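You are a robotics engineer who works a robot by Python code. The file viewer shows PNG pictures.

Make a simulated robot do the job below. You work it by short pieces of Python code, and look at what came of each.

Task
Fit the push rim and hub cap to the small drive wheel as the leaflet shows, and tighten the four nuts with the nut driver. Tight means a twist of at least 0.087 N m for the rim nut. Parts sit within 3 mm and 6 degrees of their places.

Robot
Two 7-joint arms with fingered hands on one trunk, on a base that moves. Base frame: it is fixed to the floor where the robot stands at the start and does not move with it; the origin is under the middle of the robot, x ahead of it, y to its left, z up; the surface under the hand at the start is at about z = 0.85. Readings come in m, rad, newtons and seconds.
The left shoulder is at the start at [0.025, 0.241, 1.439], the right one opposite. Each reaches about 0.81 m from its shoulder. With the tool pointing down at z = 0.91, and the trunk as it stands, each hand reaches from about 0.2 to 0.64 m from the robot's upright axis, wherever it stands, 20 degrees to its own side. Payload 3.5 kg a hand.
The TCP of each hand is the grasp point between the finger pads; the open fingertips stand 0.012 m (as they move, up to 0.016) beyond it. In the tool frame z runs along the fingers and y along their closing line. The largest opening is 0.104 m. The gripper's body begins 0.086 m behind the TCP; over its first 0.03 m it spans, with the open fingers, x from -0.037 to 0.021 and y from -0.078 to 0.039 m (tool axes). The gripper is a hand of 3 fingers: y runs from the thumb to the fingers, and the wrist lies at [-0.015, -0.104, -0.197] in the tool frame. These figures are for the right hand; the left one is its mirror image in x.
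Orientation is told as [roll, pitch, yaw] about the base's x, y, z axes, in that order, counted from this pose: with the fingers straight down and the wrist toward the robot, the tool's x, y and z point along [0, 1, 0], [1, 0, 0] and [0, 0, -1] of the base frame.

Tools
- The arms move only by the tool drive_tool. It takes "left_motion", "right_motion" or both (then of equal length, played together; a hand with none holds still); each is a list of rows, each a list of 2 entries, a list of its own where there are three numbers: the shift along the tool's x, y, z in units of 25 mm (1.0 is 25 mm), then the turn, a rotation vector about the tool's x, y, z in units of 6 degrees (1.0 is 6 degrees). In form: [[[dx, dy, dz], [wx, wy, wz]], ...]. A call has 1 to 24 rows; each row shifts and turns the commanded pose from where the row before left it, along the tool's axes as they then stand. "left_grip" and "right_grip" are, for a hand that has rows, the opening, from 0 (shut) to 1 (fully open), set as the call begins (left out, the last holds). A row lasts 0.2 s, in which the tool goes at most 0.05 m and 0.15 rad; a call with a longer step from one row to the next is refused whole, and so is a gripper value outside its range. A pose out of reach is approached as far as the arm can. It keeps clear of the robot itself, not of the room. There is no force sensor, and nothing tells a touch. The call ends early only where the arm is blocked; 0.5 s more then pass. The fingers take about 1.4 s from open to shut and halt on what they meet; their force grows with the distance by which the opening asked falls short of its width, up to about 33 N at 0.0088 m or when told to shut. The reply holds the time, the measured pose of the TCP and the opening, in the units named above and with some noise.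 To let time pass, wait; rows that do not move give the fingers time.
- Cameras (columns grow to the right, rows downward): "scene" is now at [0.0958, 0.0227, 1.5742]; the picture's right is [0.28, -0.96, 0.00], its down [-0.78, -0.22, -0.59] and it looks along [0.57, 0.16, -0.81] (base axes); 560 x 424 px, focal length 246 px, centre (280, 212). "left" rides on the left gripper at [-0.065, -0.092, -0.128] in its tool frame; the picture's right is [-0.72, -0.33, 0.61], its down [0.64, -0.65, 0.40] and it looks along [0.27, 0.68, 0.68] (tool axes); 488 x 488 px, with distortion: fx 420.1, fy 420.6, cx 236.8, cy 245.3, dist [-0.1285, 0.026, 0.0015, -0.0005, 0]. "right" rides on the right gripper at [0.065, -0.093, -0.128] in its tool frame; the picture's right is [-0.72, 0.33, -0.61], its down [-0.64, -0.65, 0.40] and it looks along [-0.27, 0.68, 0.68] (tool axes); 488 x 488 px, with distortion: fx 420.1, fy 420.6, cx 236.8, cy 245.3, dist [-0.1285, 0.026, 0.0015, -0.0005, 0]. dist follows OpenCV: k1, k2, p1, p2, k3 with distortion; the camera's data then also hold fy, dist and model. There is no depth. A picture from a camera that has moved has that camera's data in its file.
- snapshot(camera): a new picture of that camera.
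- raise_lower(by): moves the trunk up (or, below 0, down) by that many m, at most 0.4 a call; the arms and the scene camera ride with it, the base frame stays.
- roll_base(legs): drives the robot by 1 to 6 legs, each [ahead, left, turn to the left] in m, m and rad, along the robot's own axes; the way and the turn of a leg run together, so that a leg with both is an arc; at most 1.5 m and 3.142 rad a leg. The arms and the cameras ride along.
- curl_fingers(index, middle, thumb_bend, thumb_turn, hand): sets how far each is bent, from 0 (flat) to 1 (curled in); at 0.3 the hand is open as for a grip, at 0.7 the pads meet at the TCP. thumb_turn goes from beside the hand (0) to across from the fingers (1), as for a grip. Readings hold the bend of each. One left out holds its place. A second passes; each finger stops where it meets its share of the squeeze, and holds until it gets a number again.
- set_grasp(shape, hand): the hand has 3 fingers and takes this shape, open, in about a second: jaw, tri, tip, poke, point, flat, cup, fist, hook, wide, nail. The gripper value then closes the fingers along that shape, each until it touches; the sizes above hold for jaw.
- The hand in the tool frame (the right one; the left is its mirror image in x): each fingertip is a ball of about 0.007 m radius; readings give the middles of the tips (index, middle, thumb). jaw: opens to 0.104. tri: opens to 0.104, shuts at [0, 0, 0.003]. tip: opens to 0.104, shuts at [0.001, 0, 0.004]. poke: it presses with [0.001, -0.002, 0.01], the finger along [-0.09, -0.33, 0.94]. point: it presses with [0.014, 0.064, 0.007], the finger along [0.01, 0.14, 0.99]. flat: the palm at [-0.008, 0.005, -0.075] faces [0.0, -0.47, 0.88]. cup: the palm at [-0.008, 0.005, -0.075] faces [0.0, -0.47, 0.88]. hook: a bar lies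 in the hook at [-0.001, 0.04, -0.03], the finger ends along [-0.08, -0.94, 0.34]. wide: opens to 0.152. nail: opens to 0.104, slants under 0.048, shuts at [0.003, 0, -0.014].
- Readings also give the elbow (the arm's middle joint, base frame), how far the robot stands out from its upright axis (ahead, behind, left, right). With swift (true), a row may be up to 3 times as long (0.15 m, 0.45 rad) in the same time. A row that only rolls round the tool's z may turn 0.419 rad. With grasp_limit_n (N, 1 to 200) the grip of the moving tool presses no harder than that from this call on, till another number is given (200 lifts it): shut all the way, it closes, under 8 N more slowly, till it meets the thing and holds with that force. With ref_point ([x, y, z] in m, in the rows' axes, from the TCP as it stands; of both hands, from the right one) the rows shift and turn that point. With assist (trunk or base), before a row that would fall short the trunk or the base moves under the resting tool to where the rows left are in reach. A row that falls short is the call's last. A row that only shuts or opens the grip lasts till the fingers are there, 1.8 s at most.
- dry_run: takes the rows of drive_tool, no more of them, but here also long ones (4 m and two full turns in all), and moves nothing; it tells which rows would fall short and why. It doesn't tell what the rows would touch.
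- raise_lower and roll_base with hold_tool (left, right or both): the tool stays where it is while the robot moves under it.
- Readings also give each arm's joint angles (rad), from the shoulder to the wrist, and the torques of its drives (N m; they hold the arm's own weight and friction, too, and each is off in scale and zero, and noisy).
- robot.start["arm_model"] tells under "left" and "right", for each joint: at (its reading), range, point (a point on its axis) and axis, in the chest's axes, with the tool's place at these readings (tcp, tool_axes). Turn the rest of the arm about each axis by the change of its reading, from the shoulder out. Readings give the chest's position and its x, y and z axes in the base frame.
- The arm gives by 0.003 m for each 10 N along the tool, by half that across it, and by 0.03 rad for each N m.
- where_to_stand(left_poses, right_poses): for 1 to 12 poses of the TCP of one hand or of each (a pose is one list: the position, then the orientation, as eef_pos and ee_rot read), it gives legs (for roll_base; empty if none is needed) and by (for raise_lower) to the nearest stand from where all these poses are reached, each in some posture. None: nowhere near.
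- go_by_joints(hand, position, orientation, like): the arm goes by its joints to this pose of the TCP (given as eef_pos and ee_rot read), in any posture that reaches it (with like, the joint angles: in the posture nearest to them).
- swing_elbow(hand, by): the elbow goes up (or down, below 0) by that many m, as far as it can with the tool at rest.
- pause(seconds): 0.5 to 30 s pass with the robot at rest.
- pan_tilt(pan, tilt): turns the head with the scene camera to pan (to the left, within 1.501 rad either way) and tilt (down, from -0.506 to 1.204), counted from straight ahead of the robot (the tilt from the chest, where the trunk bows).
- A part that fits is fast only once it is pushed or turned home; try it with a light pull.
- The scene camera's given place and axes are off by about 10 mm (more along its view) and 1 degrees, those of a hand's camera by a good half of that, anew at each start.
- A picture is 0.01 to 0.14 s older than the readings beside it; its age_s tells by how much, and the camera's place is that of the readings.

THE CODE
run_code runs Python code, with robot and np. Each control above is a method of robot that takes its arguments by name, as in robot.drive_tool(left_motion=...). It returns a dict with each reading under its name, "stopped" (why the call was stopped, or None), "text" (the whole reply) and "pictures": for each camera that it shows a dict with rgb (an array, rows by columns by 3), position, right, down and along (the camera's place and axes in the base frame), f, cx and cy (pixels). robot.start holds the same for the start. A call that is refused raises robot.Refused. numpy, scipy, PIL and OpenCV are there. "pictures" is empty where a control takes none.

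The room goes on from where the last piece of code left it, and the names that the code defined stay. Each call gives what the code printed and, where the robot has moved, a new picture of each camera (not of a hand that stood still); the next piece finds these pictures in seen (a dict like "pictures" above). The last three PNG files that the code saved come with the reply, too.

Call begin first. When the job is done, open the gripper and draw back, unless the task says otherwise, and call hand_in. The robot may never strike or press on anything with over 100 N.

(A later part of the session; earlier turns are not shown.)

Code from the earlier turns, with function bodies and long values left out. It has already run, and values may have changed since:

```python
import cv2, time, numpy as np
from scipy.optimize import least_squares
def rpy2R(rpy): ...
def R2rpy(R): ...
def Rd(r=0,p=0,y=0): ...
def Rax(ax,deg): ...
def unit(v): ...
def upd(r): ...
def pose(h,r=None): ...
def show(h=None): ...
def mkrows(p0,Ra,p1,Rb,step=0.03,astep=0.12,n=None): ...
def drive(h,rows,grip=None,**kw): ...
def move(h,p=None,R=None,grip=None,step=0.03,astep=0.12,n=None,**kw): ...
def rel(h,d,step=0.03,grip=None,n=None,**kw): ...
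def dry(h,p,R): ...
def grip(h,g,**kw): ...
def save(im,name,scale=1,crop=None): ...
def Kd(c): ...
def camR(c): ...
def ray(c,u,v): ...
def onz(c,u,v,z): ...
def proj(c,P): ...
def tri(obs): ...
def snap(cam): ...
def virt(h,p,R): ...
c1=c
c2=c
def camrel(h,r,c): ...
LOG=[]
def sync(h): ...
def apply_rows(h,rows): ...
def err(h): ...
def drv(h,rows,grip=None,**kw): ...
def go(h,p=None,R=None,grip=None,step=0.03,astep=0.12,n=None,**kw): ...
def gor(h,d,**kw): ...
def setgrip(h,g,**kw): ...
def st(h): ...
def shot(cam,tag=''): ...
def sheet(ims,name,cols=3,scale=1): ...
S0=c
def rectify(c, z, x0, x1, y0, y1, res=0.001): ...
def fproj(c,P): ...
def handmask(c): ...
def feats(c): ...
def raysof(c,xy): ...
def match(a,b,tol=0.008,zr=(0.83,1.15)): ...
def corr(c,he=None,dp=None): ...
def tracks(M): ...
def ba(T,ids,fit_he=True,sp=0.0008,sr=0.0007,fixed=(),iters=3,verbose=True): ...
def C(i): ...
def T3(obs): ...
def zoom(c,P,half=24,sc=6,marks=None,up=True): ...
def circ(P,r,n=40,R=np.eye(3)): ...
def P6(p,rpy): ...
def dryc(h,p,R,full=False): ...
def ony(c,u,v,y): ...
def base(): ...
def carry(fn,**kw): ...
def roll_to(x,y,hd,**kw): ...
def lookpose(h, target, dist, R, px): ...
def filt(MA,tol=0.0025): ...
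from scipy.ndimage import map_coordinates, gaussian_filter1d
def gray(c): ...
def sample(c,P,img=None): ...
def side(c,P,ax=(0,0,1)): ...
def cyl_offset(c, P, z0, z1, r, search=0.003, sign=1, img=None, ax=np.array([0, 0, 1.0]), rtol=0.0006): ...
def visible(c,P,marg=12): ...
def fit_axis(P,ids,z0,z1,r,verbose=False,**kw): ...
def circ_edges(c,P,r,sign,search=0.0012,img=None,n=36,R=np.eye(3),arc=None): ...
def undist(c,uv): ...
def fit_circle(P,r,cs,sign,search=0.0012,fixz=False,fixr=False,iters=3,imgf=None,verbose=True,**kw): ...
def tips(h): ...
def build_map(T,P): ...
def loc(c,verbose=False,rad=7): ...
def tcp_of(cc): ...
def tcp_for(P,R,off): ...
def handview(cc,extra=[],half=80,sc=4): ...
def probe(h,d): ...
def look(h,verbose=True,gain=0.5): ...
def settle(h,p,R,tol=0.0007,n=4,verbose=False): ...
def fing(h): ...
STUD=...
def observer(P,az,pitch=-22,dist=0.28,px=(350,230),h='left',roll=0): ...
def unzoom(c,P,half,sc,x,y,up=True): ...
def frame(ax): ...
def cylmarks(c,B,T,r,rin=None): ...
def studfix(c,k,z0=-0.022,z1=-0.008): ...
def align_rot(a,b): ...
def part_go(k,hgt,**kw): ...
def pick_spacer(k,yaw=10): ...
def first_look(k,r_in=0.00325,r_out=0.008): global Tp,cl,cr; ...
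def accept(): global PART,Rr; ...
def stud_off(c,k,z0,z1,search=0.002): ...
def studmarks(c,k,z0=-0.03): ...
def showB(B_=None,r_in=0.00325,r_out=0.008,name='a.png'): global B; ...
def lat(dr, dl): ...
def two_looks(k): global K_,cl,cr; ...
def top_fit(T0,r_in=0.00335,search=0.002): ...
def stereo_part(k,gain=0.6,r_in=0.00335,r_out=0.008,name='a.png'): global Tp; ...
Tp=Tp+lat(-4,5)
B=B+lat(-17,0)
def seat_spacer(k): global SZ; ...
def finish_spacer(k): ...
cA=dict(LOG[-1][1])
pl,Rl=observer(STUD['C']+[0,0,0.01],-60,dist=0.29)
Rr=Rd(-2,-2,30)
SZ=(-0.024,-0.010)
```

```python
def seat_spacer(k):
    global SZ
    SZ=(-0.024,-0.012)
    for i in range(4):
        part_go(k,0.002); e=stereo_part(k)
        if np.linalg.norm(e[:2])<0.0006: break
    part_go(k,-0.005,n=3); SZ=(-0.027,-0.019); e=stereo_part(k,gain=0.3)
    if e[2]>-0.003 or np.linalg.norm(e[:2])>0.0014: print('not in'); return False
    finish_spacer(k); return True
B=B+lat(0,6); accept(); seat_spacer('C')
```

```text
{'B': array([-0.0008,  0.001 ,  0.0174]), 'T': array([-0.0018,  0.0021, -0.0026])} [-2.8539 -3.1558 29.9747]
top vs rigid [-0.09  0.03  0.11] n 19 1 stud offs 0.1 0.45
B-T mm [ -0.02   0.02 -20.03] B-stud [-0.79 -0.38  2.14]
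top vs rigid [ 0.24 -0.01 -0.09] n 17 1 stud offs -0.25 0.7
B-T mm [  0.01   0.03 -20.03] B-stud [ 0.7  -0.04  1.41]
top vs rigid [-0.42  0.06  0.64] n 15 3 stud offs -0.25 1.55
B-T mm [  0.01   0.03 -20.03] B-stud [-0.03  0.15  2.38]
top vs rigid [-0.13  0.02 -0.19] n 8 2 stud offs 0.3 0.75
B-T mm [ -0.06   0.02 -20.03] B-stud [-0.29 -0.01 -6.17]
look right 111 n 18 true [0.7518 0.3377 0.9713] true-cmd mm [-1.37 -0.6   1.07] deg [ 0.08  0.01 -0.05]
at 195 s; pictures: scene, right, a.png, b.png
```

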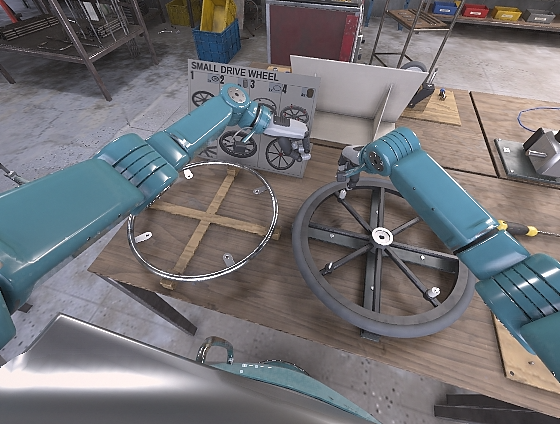

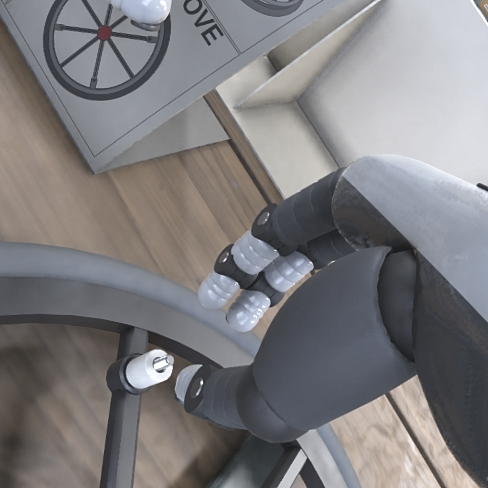

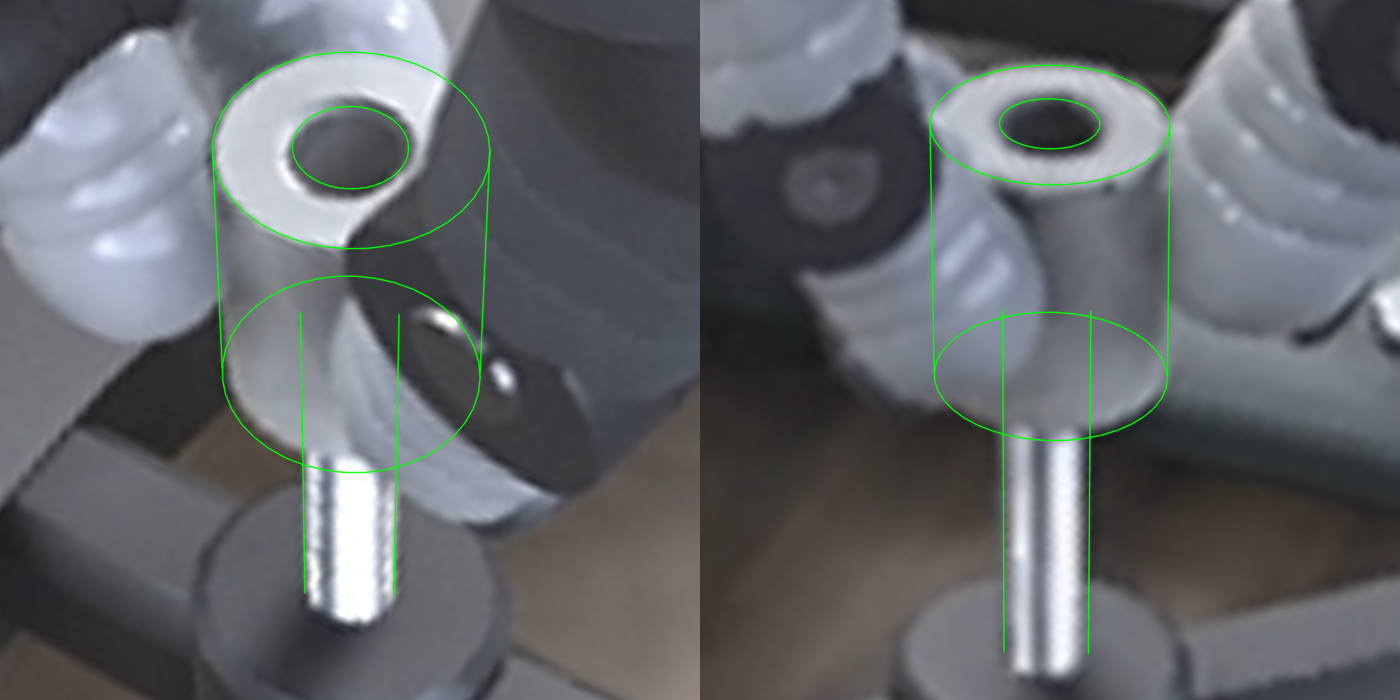

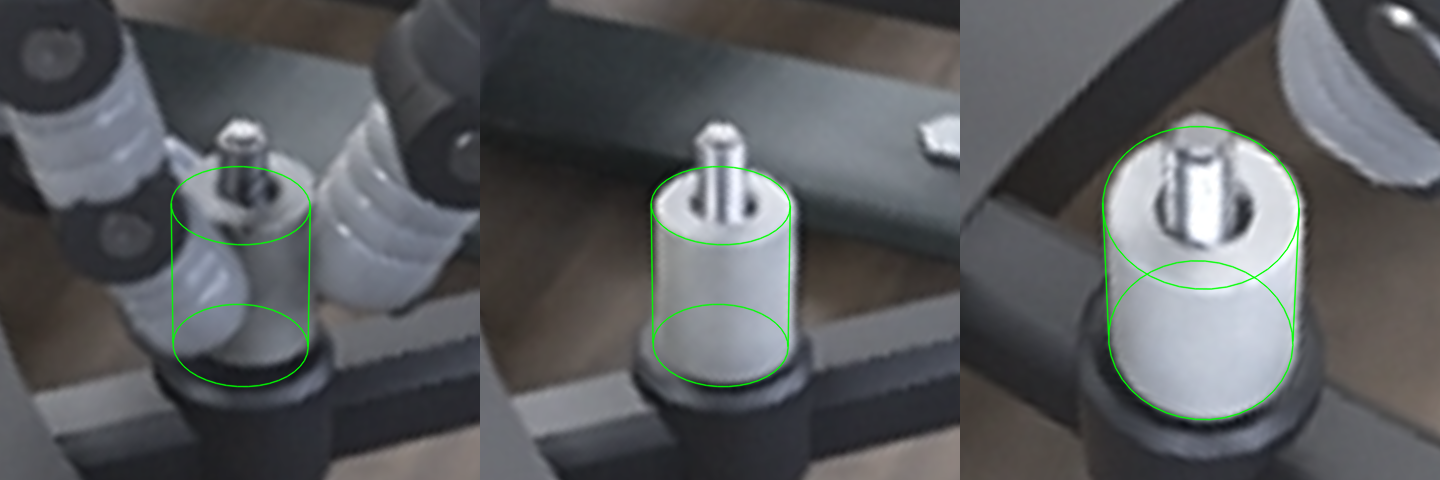

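```python
pick_spacer('s2',50)
pl,Rl=observer(STUD['D']+[0,0,0.01],-58,dist=0.29); t=dryc('left',pl,Rl); print(pl,t)
Rr=Rd(-2.5,-2.5,35); t2=dryc('right',STUD['D']+[0,0,0.0],Rr); print(t2)
if 'every' in t and 'every' in t2:
    go('left',pl,Rl)
    go('right',STUD['D']+[0,0,0.06],Rr); look('right')
    part_go('D',0.009); SZ=(-0.024,-0.010); stereo_part('D')
```

```text
look right 112 n 10 true [ 0.6668 -0.0981  0.9097] true-cmd mm [-0.54  0.11  1.57] deg [ 0.04  0.22 -0.1 ]
settled right tries 4 err mm [ 1.39  0.35 -0.13] n 5
right gap 0.0088 bend [0.71, 0.68, 0.65, 1.0] tips [[9.2, 6.2, 3.2], [-9.4, 9.7, 3.7], [1.2, -13.1, 2.1]]
look right 117 n 5 true [ 0.6686 -0.0978  0.8779] true-cmd mm [ 0.79  0.27 -0.2 ] deg [-0.04 -0.03  0.03]
look right 118 n 10 true [ 0.668  -0.0979  0.9082] true-cmd mm [0.22 0.21 0.1 ] deg [-0.   -0.01  0.04]
[0.519  0.4344 1.006 ] every row is in reach
every row is in reach
look right 119 n 63 true [0.5274 0.3073 0.9889] true-cmd mm [-1.13 -0.87 -2.12] deg [-0.05  0.02  0.23]
top vs rigid [-1.83 -0.56  0.15] n 63 3 stud offs 0.45 -0.35
B-T mm [ -0.27  -0.06 -20.03] B-stud [-2.16 -1.57  9.21]
at 215 s; pictures: scene, right, left, b.png, a.png
```

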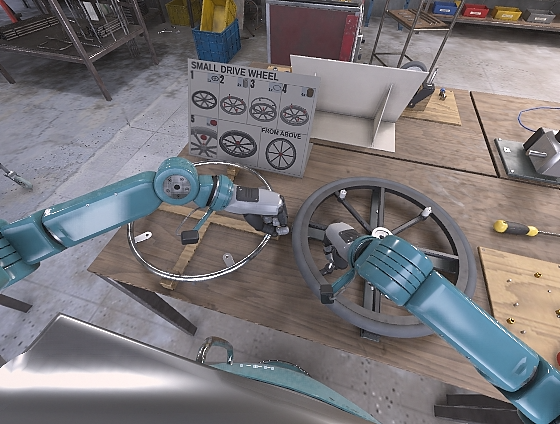

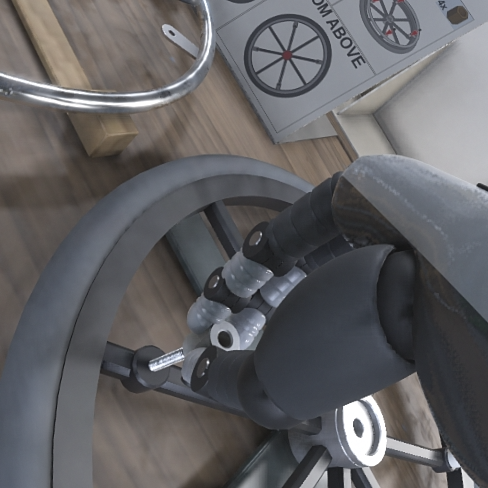

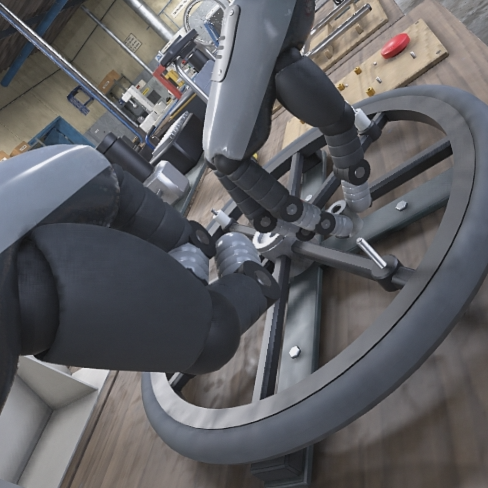

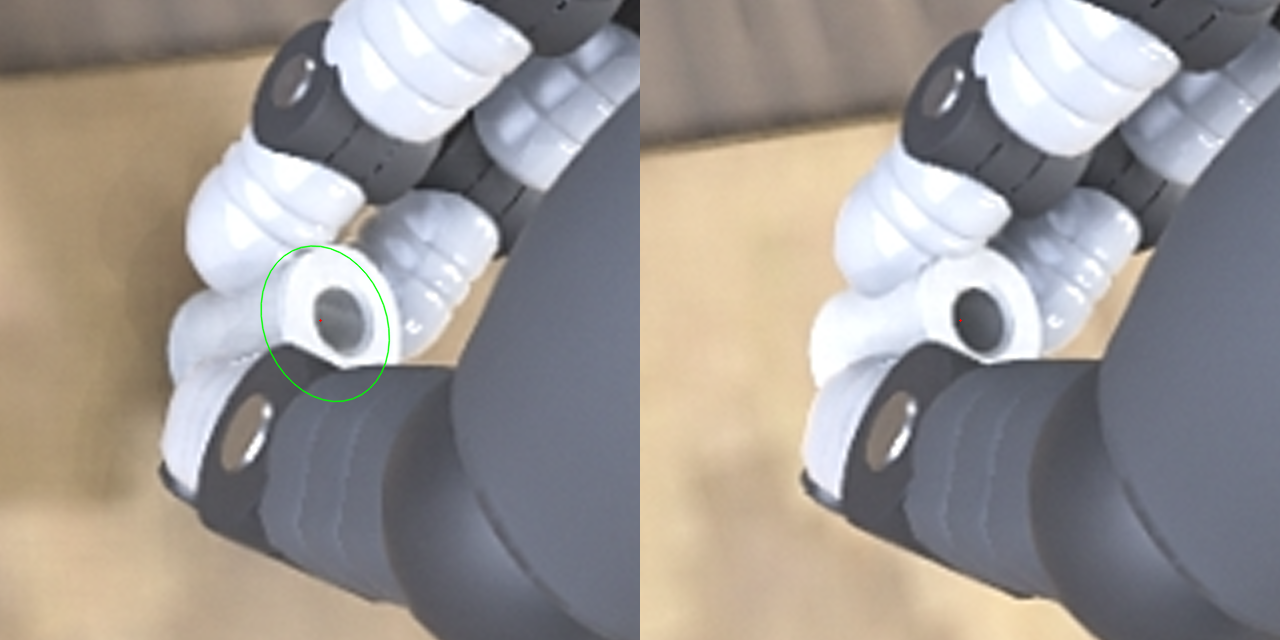

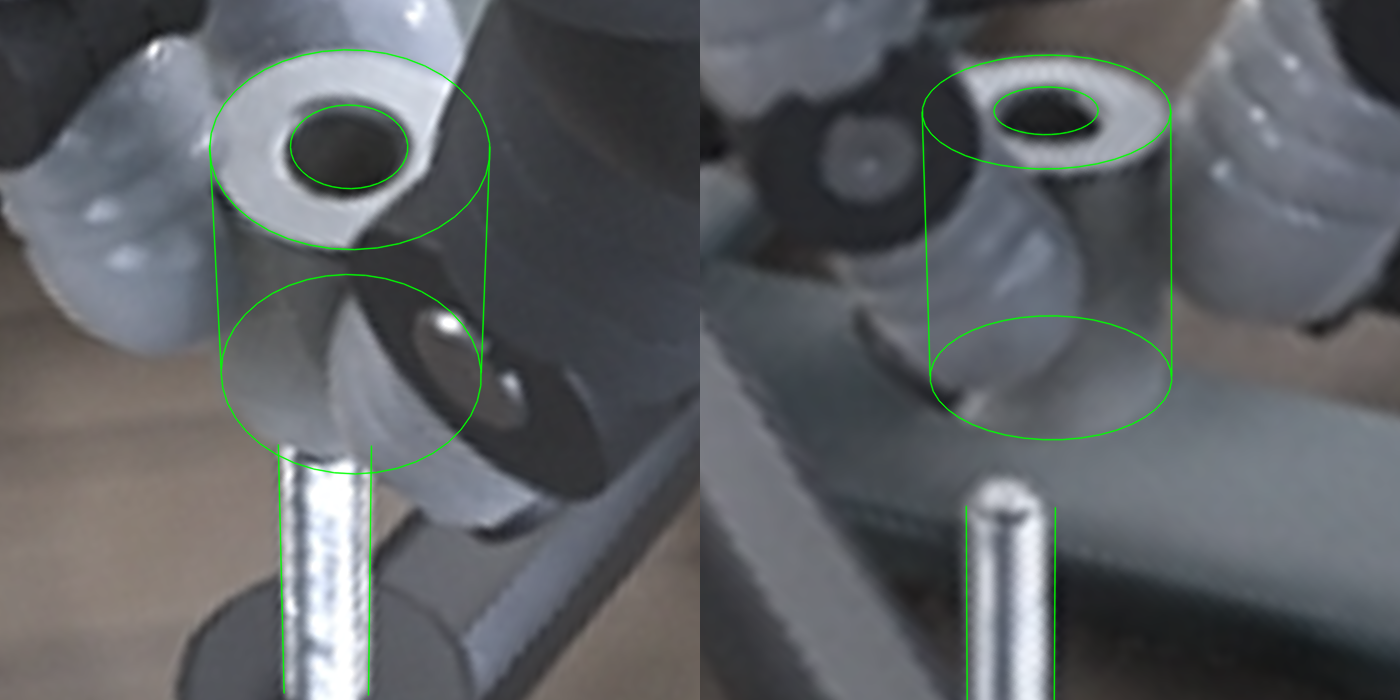

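```python
Tp=Tp+lat(0,2); B=B+lat(0,-8); accept(); seat_spacer('D')
```

```text
{'B': array([-0.0006, -0.0003,  0.0172]), 'T': array([-0.0012,  0.0002, -0.0029])} [-1.5033 -1.3622 34.8553]
top vs rigid [ 0.77  0.01 -0.14] n 54 4 stud offs -0.2 -0.25
B-T mm [  0.01   0.01 -20.03] B-stud [1.65 0.27 1.1 ]
top vs rigid [0.29 0.02 0.32] n 63 5 stud offs -0.75 -0.2
B-T mm [  0.02   0.01 -20.03] B-stud [0.49 0.74 1.63]
top vs rigid [ 0.57  0.02 -0.16] n 52 4 stud offs -0.1 0.05
B-T mm [  0.02  -0.   -20.03] B-stud [ 0.58 -0.13  1.62]
top vs rigid [ 1.84  0.02 -1.49] n 50 7 stud offs -0.0 1.12
B-T mm [  0.01  -0.05 -20.03] B-stud [ 1.13 -0.29 -5.69]
look right 132 n 55 true [0.5278 0.3088 0.9708] true-cmd mm [-0.06 -0.18  0.65] deg [ 0.11 -0.03 -0.04]
at 222 s; pictures: scene, right, a.png, b.png
```

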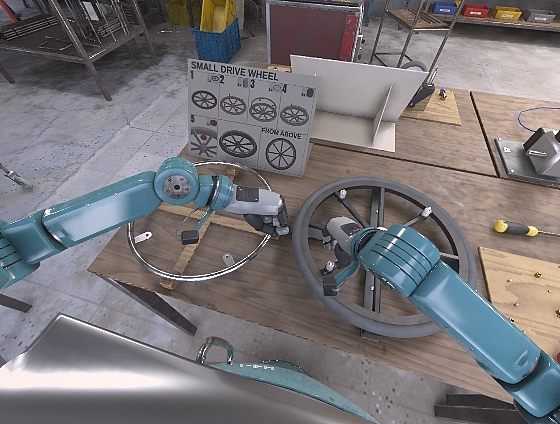

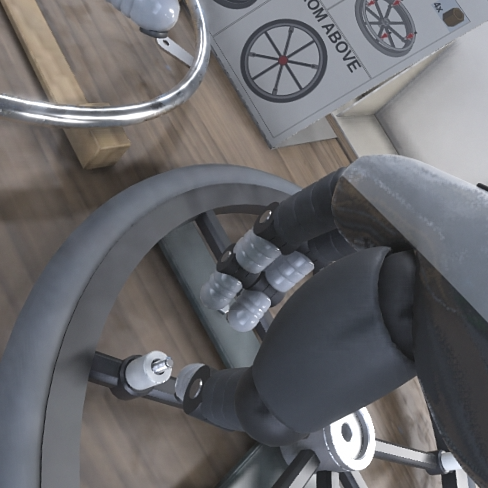

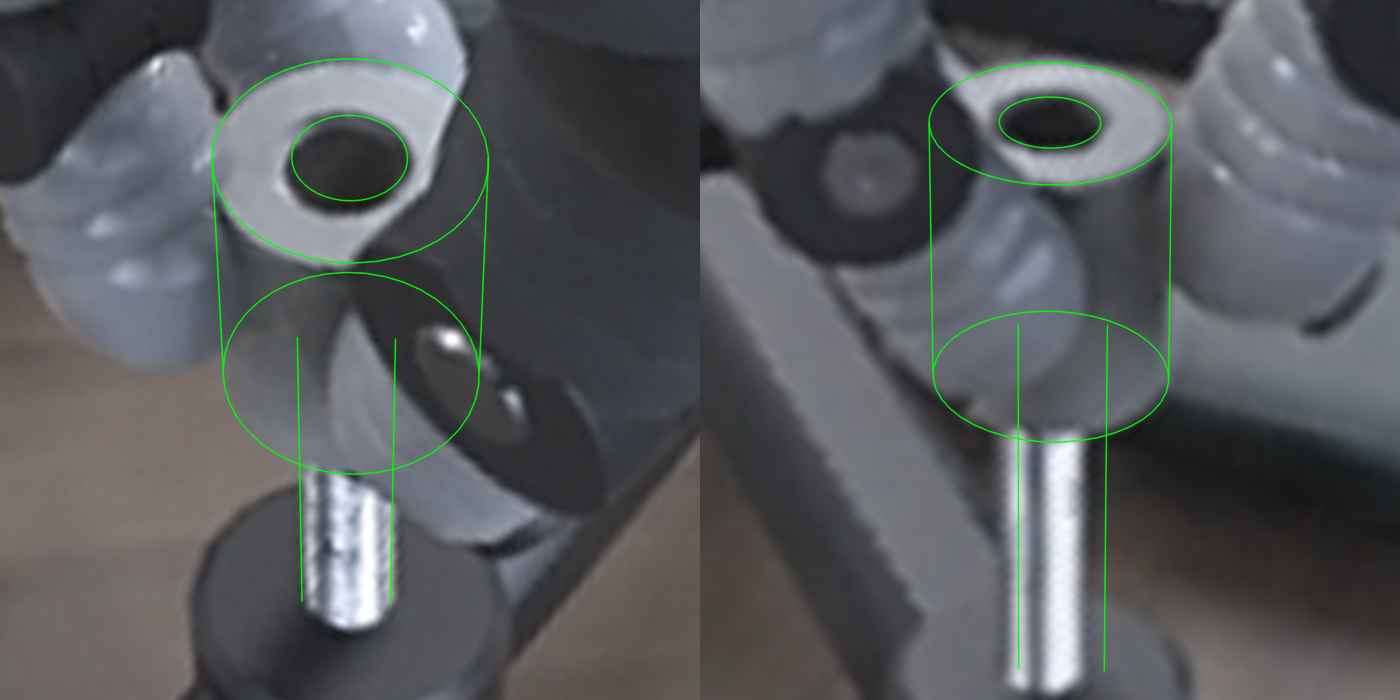

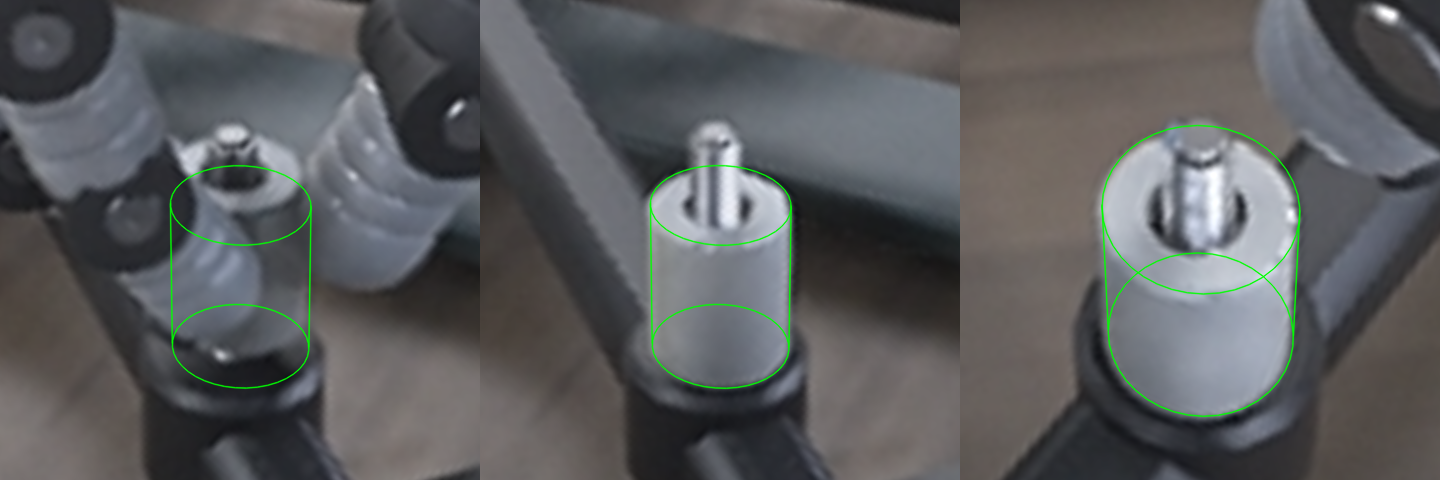

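```python
go('right',[0.55,0.12,1.08],Rd(0,0,40)); go('left',[0.5,0.5,1.08],Rd(0,0,-35))
upd(robot.set_grasp(shape='flat',hand='left')); upd(robot.set_grasp(shape='flat',hand='right'))
r=roll_to(0.097,0.63,7.3); show()
ims=[]
for h,tg,dist,rpy,px in [('left',[0.57,0.68,0.88],0.38,(0,10,-30),(300,280)),('left',[0.5,0.62,0.88],0.33,(0,0,-80),(300,280)),('left',[0.62,0.74,0.88],0.3,(0,0,-10),(300,280)),('left',[0.47,0.78,0.88],0.28,(0,15,-30),(300,280))]:
    R=Rd(*rpy); p=lookpose(h,tg,dist,R,px); t=dryc(h,p,R)
    if 'every row' not in t: print(rpy,p,t); continue
    go(h,p,R); ims.append(look(h))
go('left',[0.45,0.9,1.08],Rd(0,0,-50))
for h,tg,dist,rpy,px in [('right',[0.57,0.68,0.88],0.38,(0,10,40),(190,290)),('right',[0.5,0.66,0.88],0.33,(0,0,90),(190,290)),('right',[0.66,0.6,0.88],0.27,(0,0,20),(190,290)),('right',[0.5,0.55,0.88],0.26,(0,10,45),(190,290)),('right',[0.6,0.53,0.88],0.26,(0,-20,70),(190,290))]:
    R=Rd(*rpy); p=lookpose(h,tg,dist,R,px); t=dryc(h,p,R)
    if 'every row' not in t: print(rpy,p,t); continue
    go(h,p,R); ims.append(look(h))
go('right',[0.52,0.45,1.05],Rd(0,0,60))
sheet(ims,'a.png',3); RIMV=[c['id'] for c in ims]; print(RIMV)
```

```text
base [0.0974 0.6373 0.123 ] chest [0.1172, 0.637, 1.3184]
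left p [0.4543 0.8449 1.0832] rpy [ -0.1  -0.1 -35. ] gap 0.096 q [0.717, 0.909, -0.677, 2.354, 1.019, -1.384, 0.37] t 230.2
right p [0.5014 0.4655 1.0815] rpy [-0.3 -0.1 40.3] gap 0.0 q [0.548, 1.066, -0.499, 2.388, 1.026, -1.328, 0.415] t 230.2
look left 133 n 80 true [0.479  0.7132 1.0702] true-cmd mm [ 1.24  0.7  -1.89] deg [ 0.21  0.15 -0.19]
look left 134 n 20 true [0.4745 0.7159 1.0123] true-cmd mm [-1.29 -0.85 -0.62] deg [-0.23  0.03  0.19]
look left 135 n 69 true [0.5397 0.7549 0.9886] true-cmd mm [ 0.86  1.01 -0.56] deg [-0.08 -0.4   0.07]
look left 136 n 36 true [0.4322 0.806  0.9902] true-cmd mm [-1.4   0.43  1.69] deg [ 0.12  0.12 -0.25]
look right 137 n 43 true [0.4772 0.6387 1.0589] true-cmd mm [ 2.48 -1.14 -1.9 ] deg [-0.2  -0.03  0.08]
look right 138 n 42 true [0.4836 0.5621 1.0035] true-cmd mm [1.65 2.07 1.61] deg [ 0.44 -0.06  0.03]
look right 139 n 72 true [0.5958 0.5798 0.9547] true-cmd mm [-1.48 -0.62 -0.45] deg [-0.09  0.31 -0.22]
look right 140 n 45 true [0.4685 0.516  0.957 ] true-cmd mm [ 2.36 -0.94  0.35] deg [0.01 0.18 0.14]
look right 141 n 21 true [0.5725 0.4566 0.9215] true-cmd mm [ 0.15  0.94 -1.31] deg [-0.08 -0.37 -0.06]
[133, 134, 135, 136, 137, 138, 139, 140, 141]
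at 251 s; pictures: scene, right, left, a.png
```

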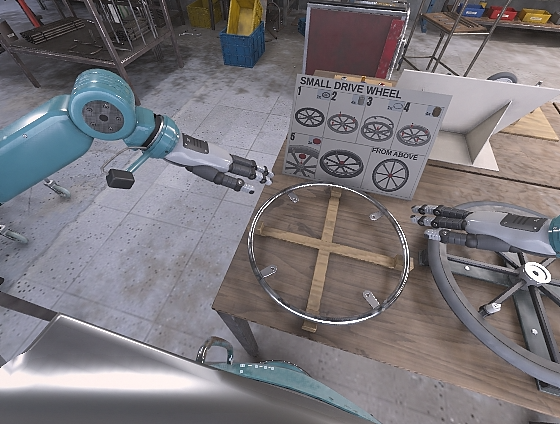

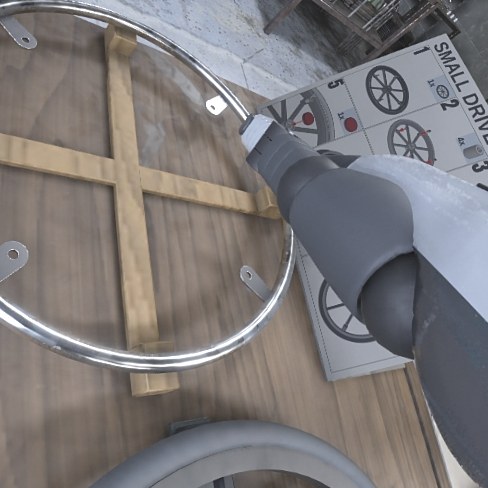

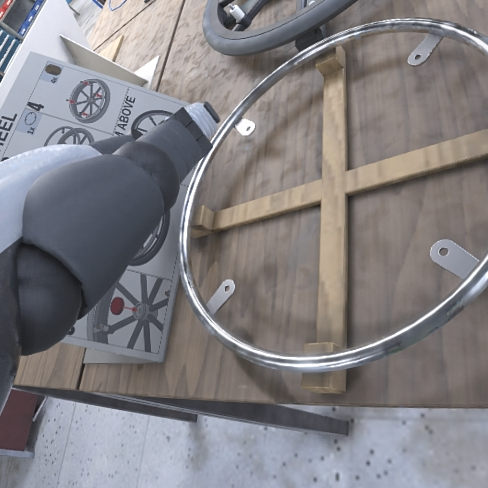

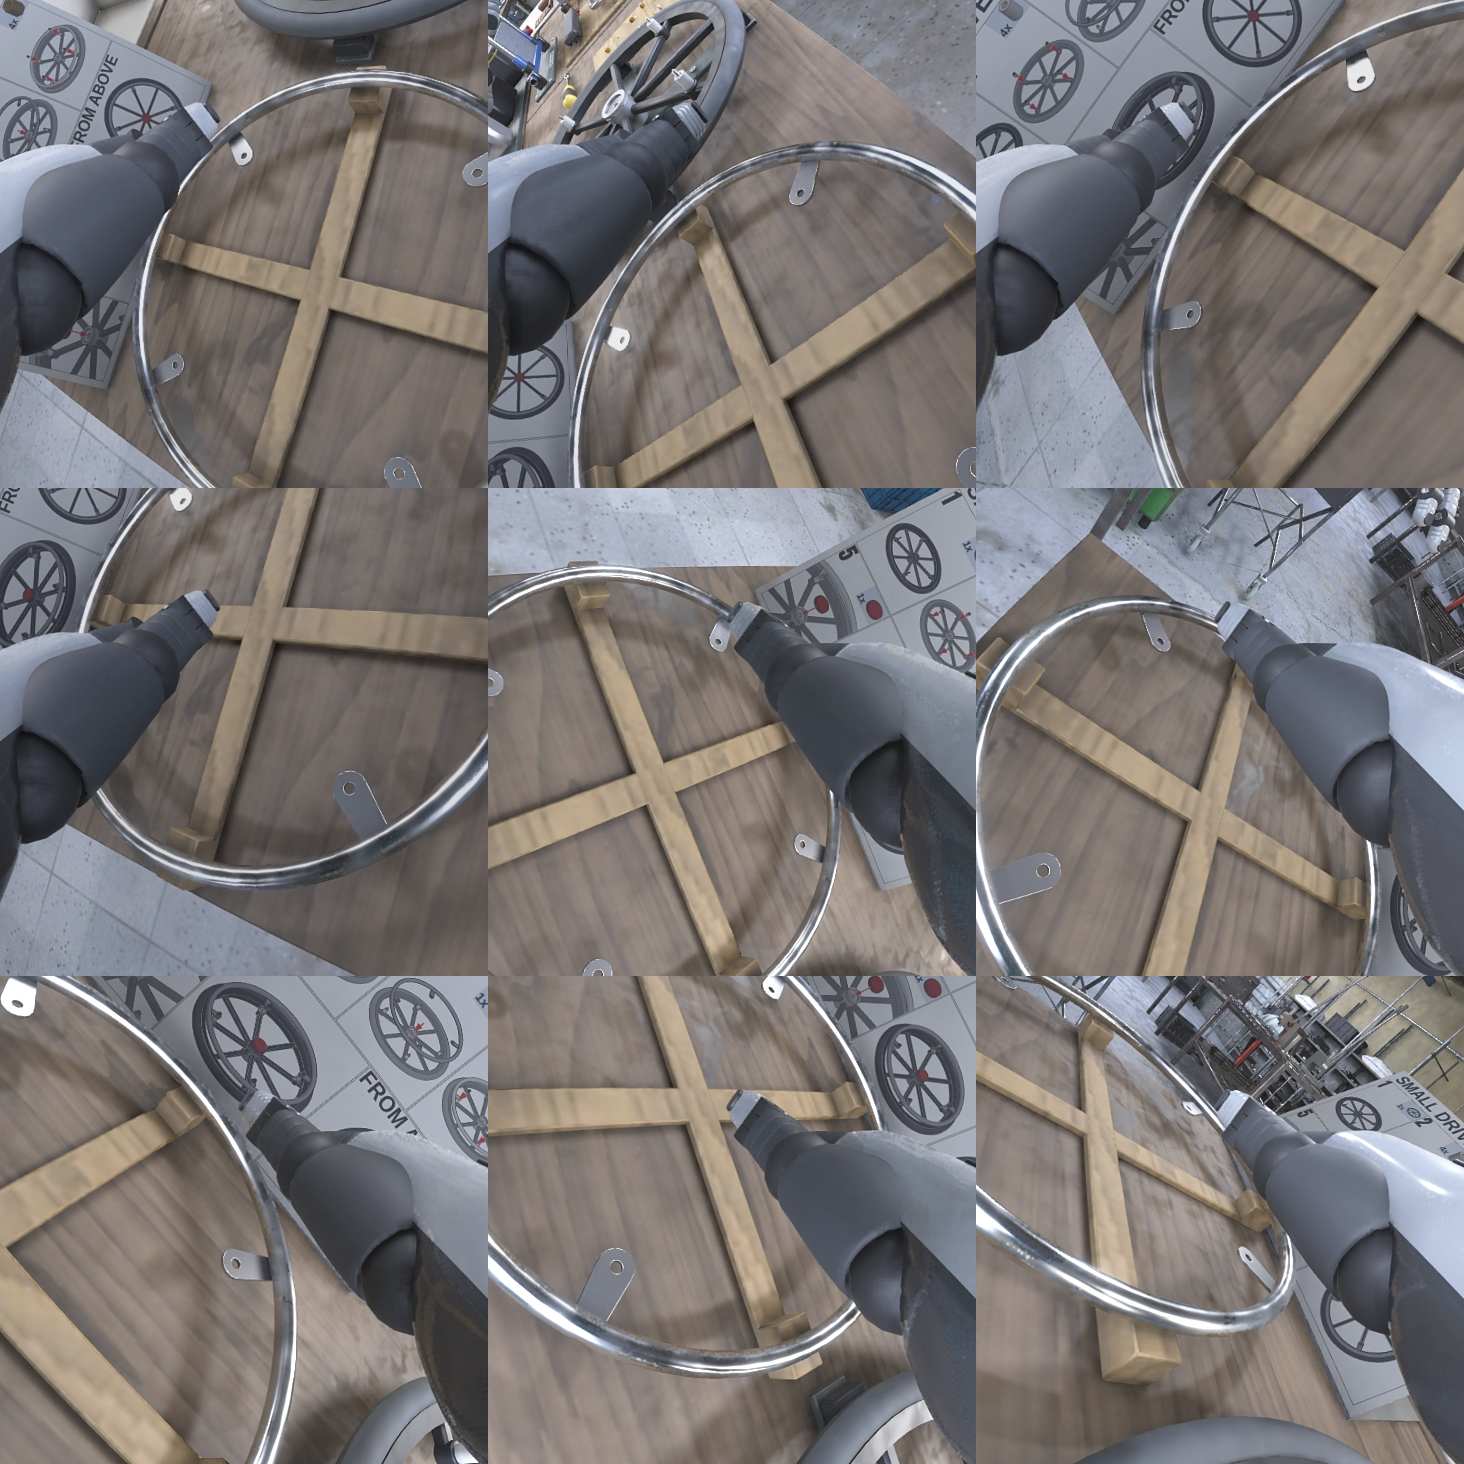

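```python
TAB={}
for k,obs in dict(A=[(133,478,173),(134,800-488,193),(138,1043-976,871-488),(140,616-488,1268-976),(137,599-488,972-488)],B=[(133,242,156),(134,622-488,340),(135,1361-976,80),(137,803-488,845-488),(139,235,1263-976),(141,1249-976,1256-976)],C=[(133,174,365),(135,1190-976,314),(136,181,500-488),(137,718-488,640-488),(139,18,1002-976),(140,772-488,989-976)],D=[(133,399,473),(136,348,788-488),(137,491-488,683-488),(138,1161-976,640-488)]).items():
    P,e=T3(obs); print(k,P,(e*1e3).round(1)); TAB[k]=P
Q=np.array([TAB[k] for k in 'ABCD']); RC=Q.mean(0); print(RC,np.linalg.norm((Q-RC)[:,:2],axis=1),np.degrees(np.arctan2(*(Q-RC)[:,1::-1].T)))
def torus_sil(c,ctr,Rm,rt,F=np.eye(3),n=120):
    t=np.linspace(0,2*np.pi,n+1); P=ctr+Rm*np.c_[np.cos(t),np.sin(t),0*t]@F.T; T=np.c_[-np.sin(t),np.cos(t),0*t]@F.T
    N=np.cross(P-c['position'],T); N/=np.linalg.norm(N,axis=1,keepdims=True); return P+rt*N,P-rt*N,P,N
def overlay(c,marks,sc=2):
    im=cv2.resize(c['rgb'],None,fx=sc,fy=sc,interpolation=cv2.INTER_CUBIC)
    for m in marks:
        uv,ok=fproj(c,np.atleast_2d(m)); q=(uv+0.5)*sc-0.5
        for a in range(len(q)-1):
            if ok[a] and ok[a+1]: cv2.line(im,tuple(np.round(q[a]*16).astype(int)),tuple(np.round(q[a+1]*16).astype(int)),(0,255,0),1,cv2.LINE_AA,4)
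        if len(q)==1 and ok[0]: cv2.circle(im,tuple(np.round(q[0]).astype(int)),2,(255,0,0),-1)
    return im
def fit_torus(cs,x0,search=0.003,iters=4):
    x=np.array(x0,float)
    for it in range(iters):
        E=[]
        for c in cs:
            a,b,P,N=torus_sil(c,x[:3],x[3],x[4]); ds=0.0001; s_=np.arange(-search,search,ds); m=handmask(c)
            for S_,sg in((a,1),(b,-1)):
                uv,ok=fproj(c,S_); ok&=(uv>8).all(1)&(uv<480).all(1); ok[ok]&=m[uv[ok,1].astype(int),uv[ok,0].astype(int)]>0
                if ok.sum()<3: continue
                Qs=S_[ok][:,None]+sg*N[ok][:,None]*s_[None,:,None]
                rgb=np.stack([sample(c,Qs,c['rgb'][...,j].astype(np.float32)) for j in range(3)],-1)
                ch=(rgb[...,0]-rgb[...,2])/(rgb.sum(-1)+30)
                g=gaussian_filter1d(ch,4,axis=1,order=1,mode='nearest'); k=g.argmax(1); good=(k>1)&(k<len(s_)-2)&(g.max(1)>0.001)
                Pe=Qs[np.arange(len(k)),k][good]; d=Pe-c['position']; d/=np.linalg.norm(d,axis=1,keepdims=True)
                E.append((c['position'],d,P[ok][good],sg*N[ok][good]))
        xo=x.copy()
        def f(y):
            out=[]
            for o,d,P,N in E:
                e=(P-xo[:3])/xo[3]; Pn=y[:3]+y[3]*e; t=((Pn-o)*d).sum(1); out.append((((o+d*t[:,None])-Pn)*N).sum(1)-y[4])
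            return np.concatenate(out)/0.0003
        s=least_squares(f,x,loss='cauchy',x_scale=0.001); x=s.x
    print('torus',x,'n',len(s.fun),'med',np.median(np.abs(s.fun))*0.3); return x
TOR=fit_torus([C(i) for i in RIMV],[RC[0],RC[1],RC[2]+0.01,0.205,0.008],search=0.006); TOR=fit_torus([C(i) for i in RIMV],TOR,search=0.002)
sheet([overlay(C(i),list(torus_sil(C(i),TOR[:3],TOR[3],TOR[4])[:2])+[circ(TAB[k],0.004) for k in TAB],1.5) for i in (136,141)],'a.png',2)
sheet([zoom(C(i),TAB[k],half=60,sc=4,marks=[circ(TAB[k],0.0035)]) for k,i in [('A',140),('D',136),('B',139),('B',141),('C',139),('C',135)]],'b.png',3)
```

```text
A [0.4619 0.5526 0.8827] [1.1 0.5 0.1 0.6 1.8]
B [0.6884 0.5826 0.8839] [1.3 0.5 1.  1.3 0.6 0.7]
C [0.5426 0.7195 1.0076] [42.2 33.1 45.7 25.8 32.  44.3]
D [0.4325 0.7796 0.8846] [0.8 0.7 1.7 0.6]
[0.5314 0.6586 0.9147] [0.1267 0.1745 0.0619 0.1563] [-123.2442  -25.8319   79.5411  129.2314]
torus [0.531  0.663  0.9164 0.2056 0.007 ] n 304 med 2.562643245484881
torus [0.531  0.6634 0.9154 0.2059 0.0067] n 186 med 0.9550350982515643
at 251 s; pictures: a.png, b.png
```

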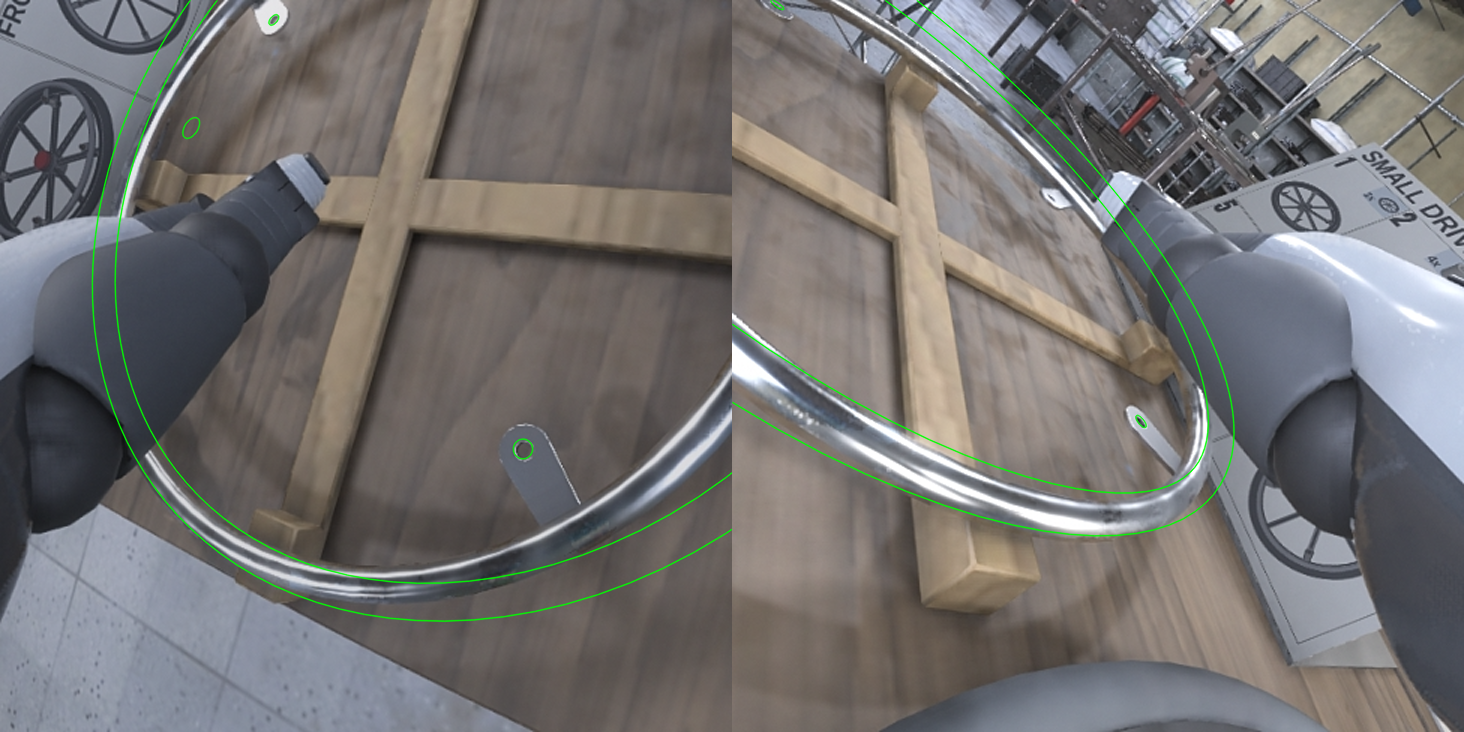

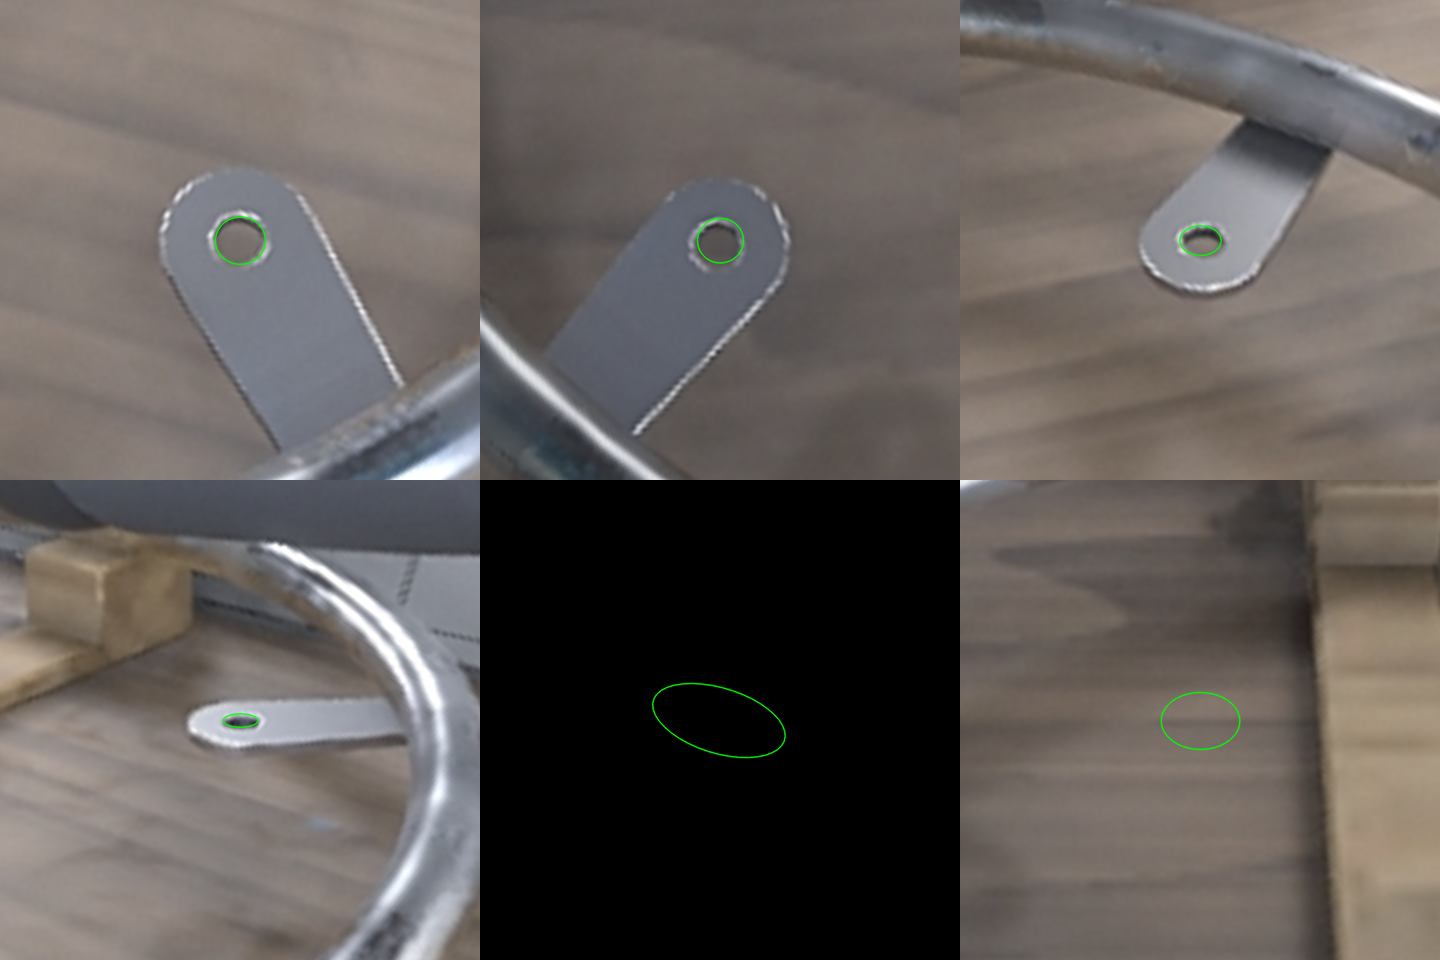

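```python
TAB['C'],e=T3([(133,174,365),(135,1190-976,314),(137,718-488,640-488),(139,18,1002-976),(140,772-488,989-976)]); print(TAB['C'],e*1e3)
Q=np.array([TAB[k] for k in 'ABCD']); RC=Q.mean(0); print(RC,np.linalg.norm((Q-RC)[:,:2],axis=1),np.degrees(np.arctan2(*(Q-RC)[:,1::-1].T)))
TOR=fit_torus([C(i) for i in RIMV],[RC[0],RC[1],RC[2]+0.012,0.205,0.008],search=0.006); TOR=fit_torus([C(i) for i in RIMV],TOR,search=0.002)
sheet([overlay(C(i),list(torus_sil(C(i),TOR[:3],TOR[3],TOR[4])[:2])+[circ(TAB[k],0.004) for k in TAB],1.5) for i in (136,141,139,140)],'a.png',2)
```

```text
[0.66   0.8101 0.8833] [0.0531 1.0602 0.9046 0.3357 0.7329]
[0.5607 0.6812 0.8837] [0.1622 0.1614 0.1627 0.1616] [-127.5336  -37.6998   52.3851  142.4927]
torus [0.5589 0.6811 0.895  0.2001 0.0035] n 701 med 2.73599787293884
torus [0.5589 0.681  0.8951 0.2    0.0035] n 502 med 0.5001344020564287
at 251 s; pictures: a.png
```

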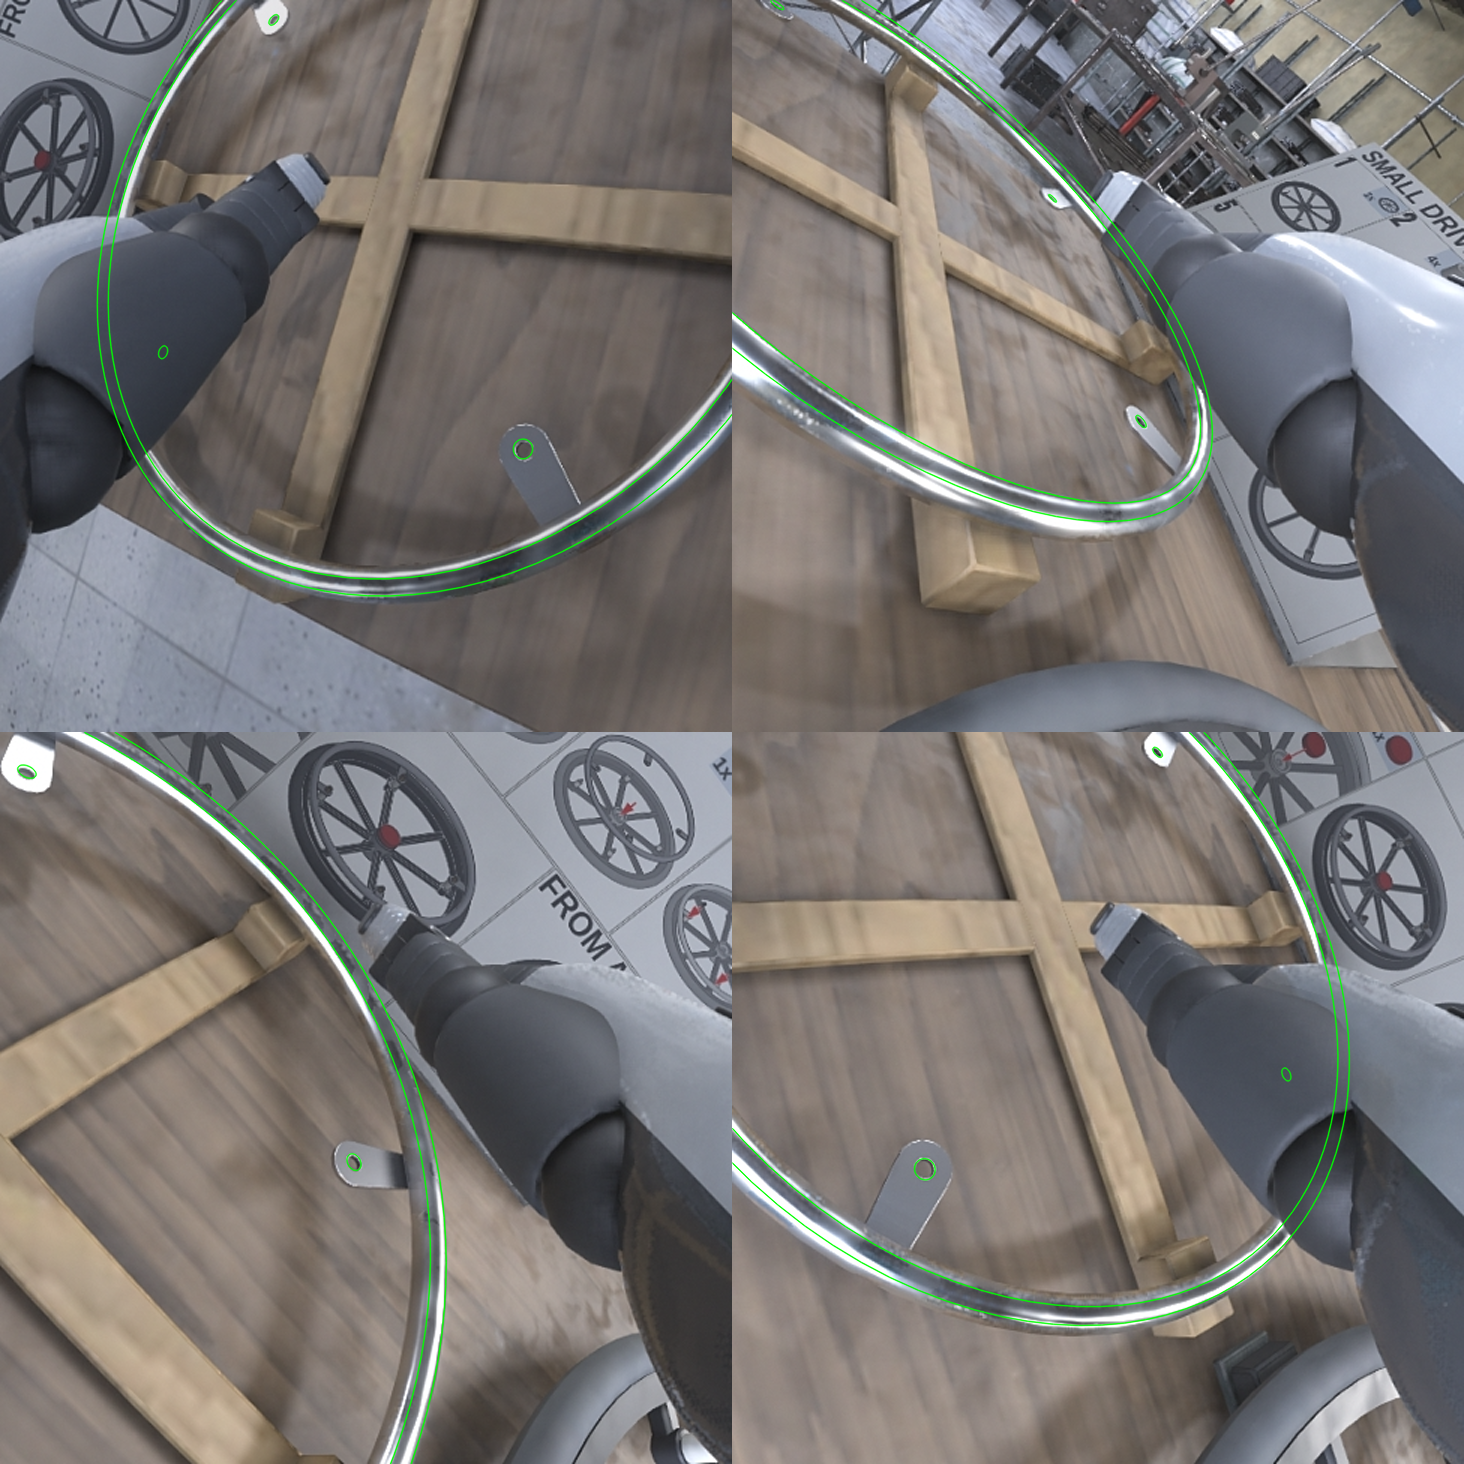

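```python
TOR=np.array([RC[0],RC[1],0.891,0.2,0.008])
sheet([overlay(C(i),list(torus_sil(C(i),TOR[:3],TOR[3],TOR[4])[:2]),1.5) for i in (136,141,139,140)],'a.png',2)
print(onz(C(141),1140-976,1358-976,0.88),onz(C(141),1105-976,1382-976,0.85))
```

```text
[0.5763 0.4598 0.88  ] [0.5772 0.4618 0.85  ]
at 251 s; pictures: a.png
```

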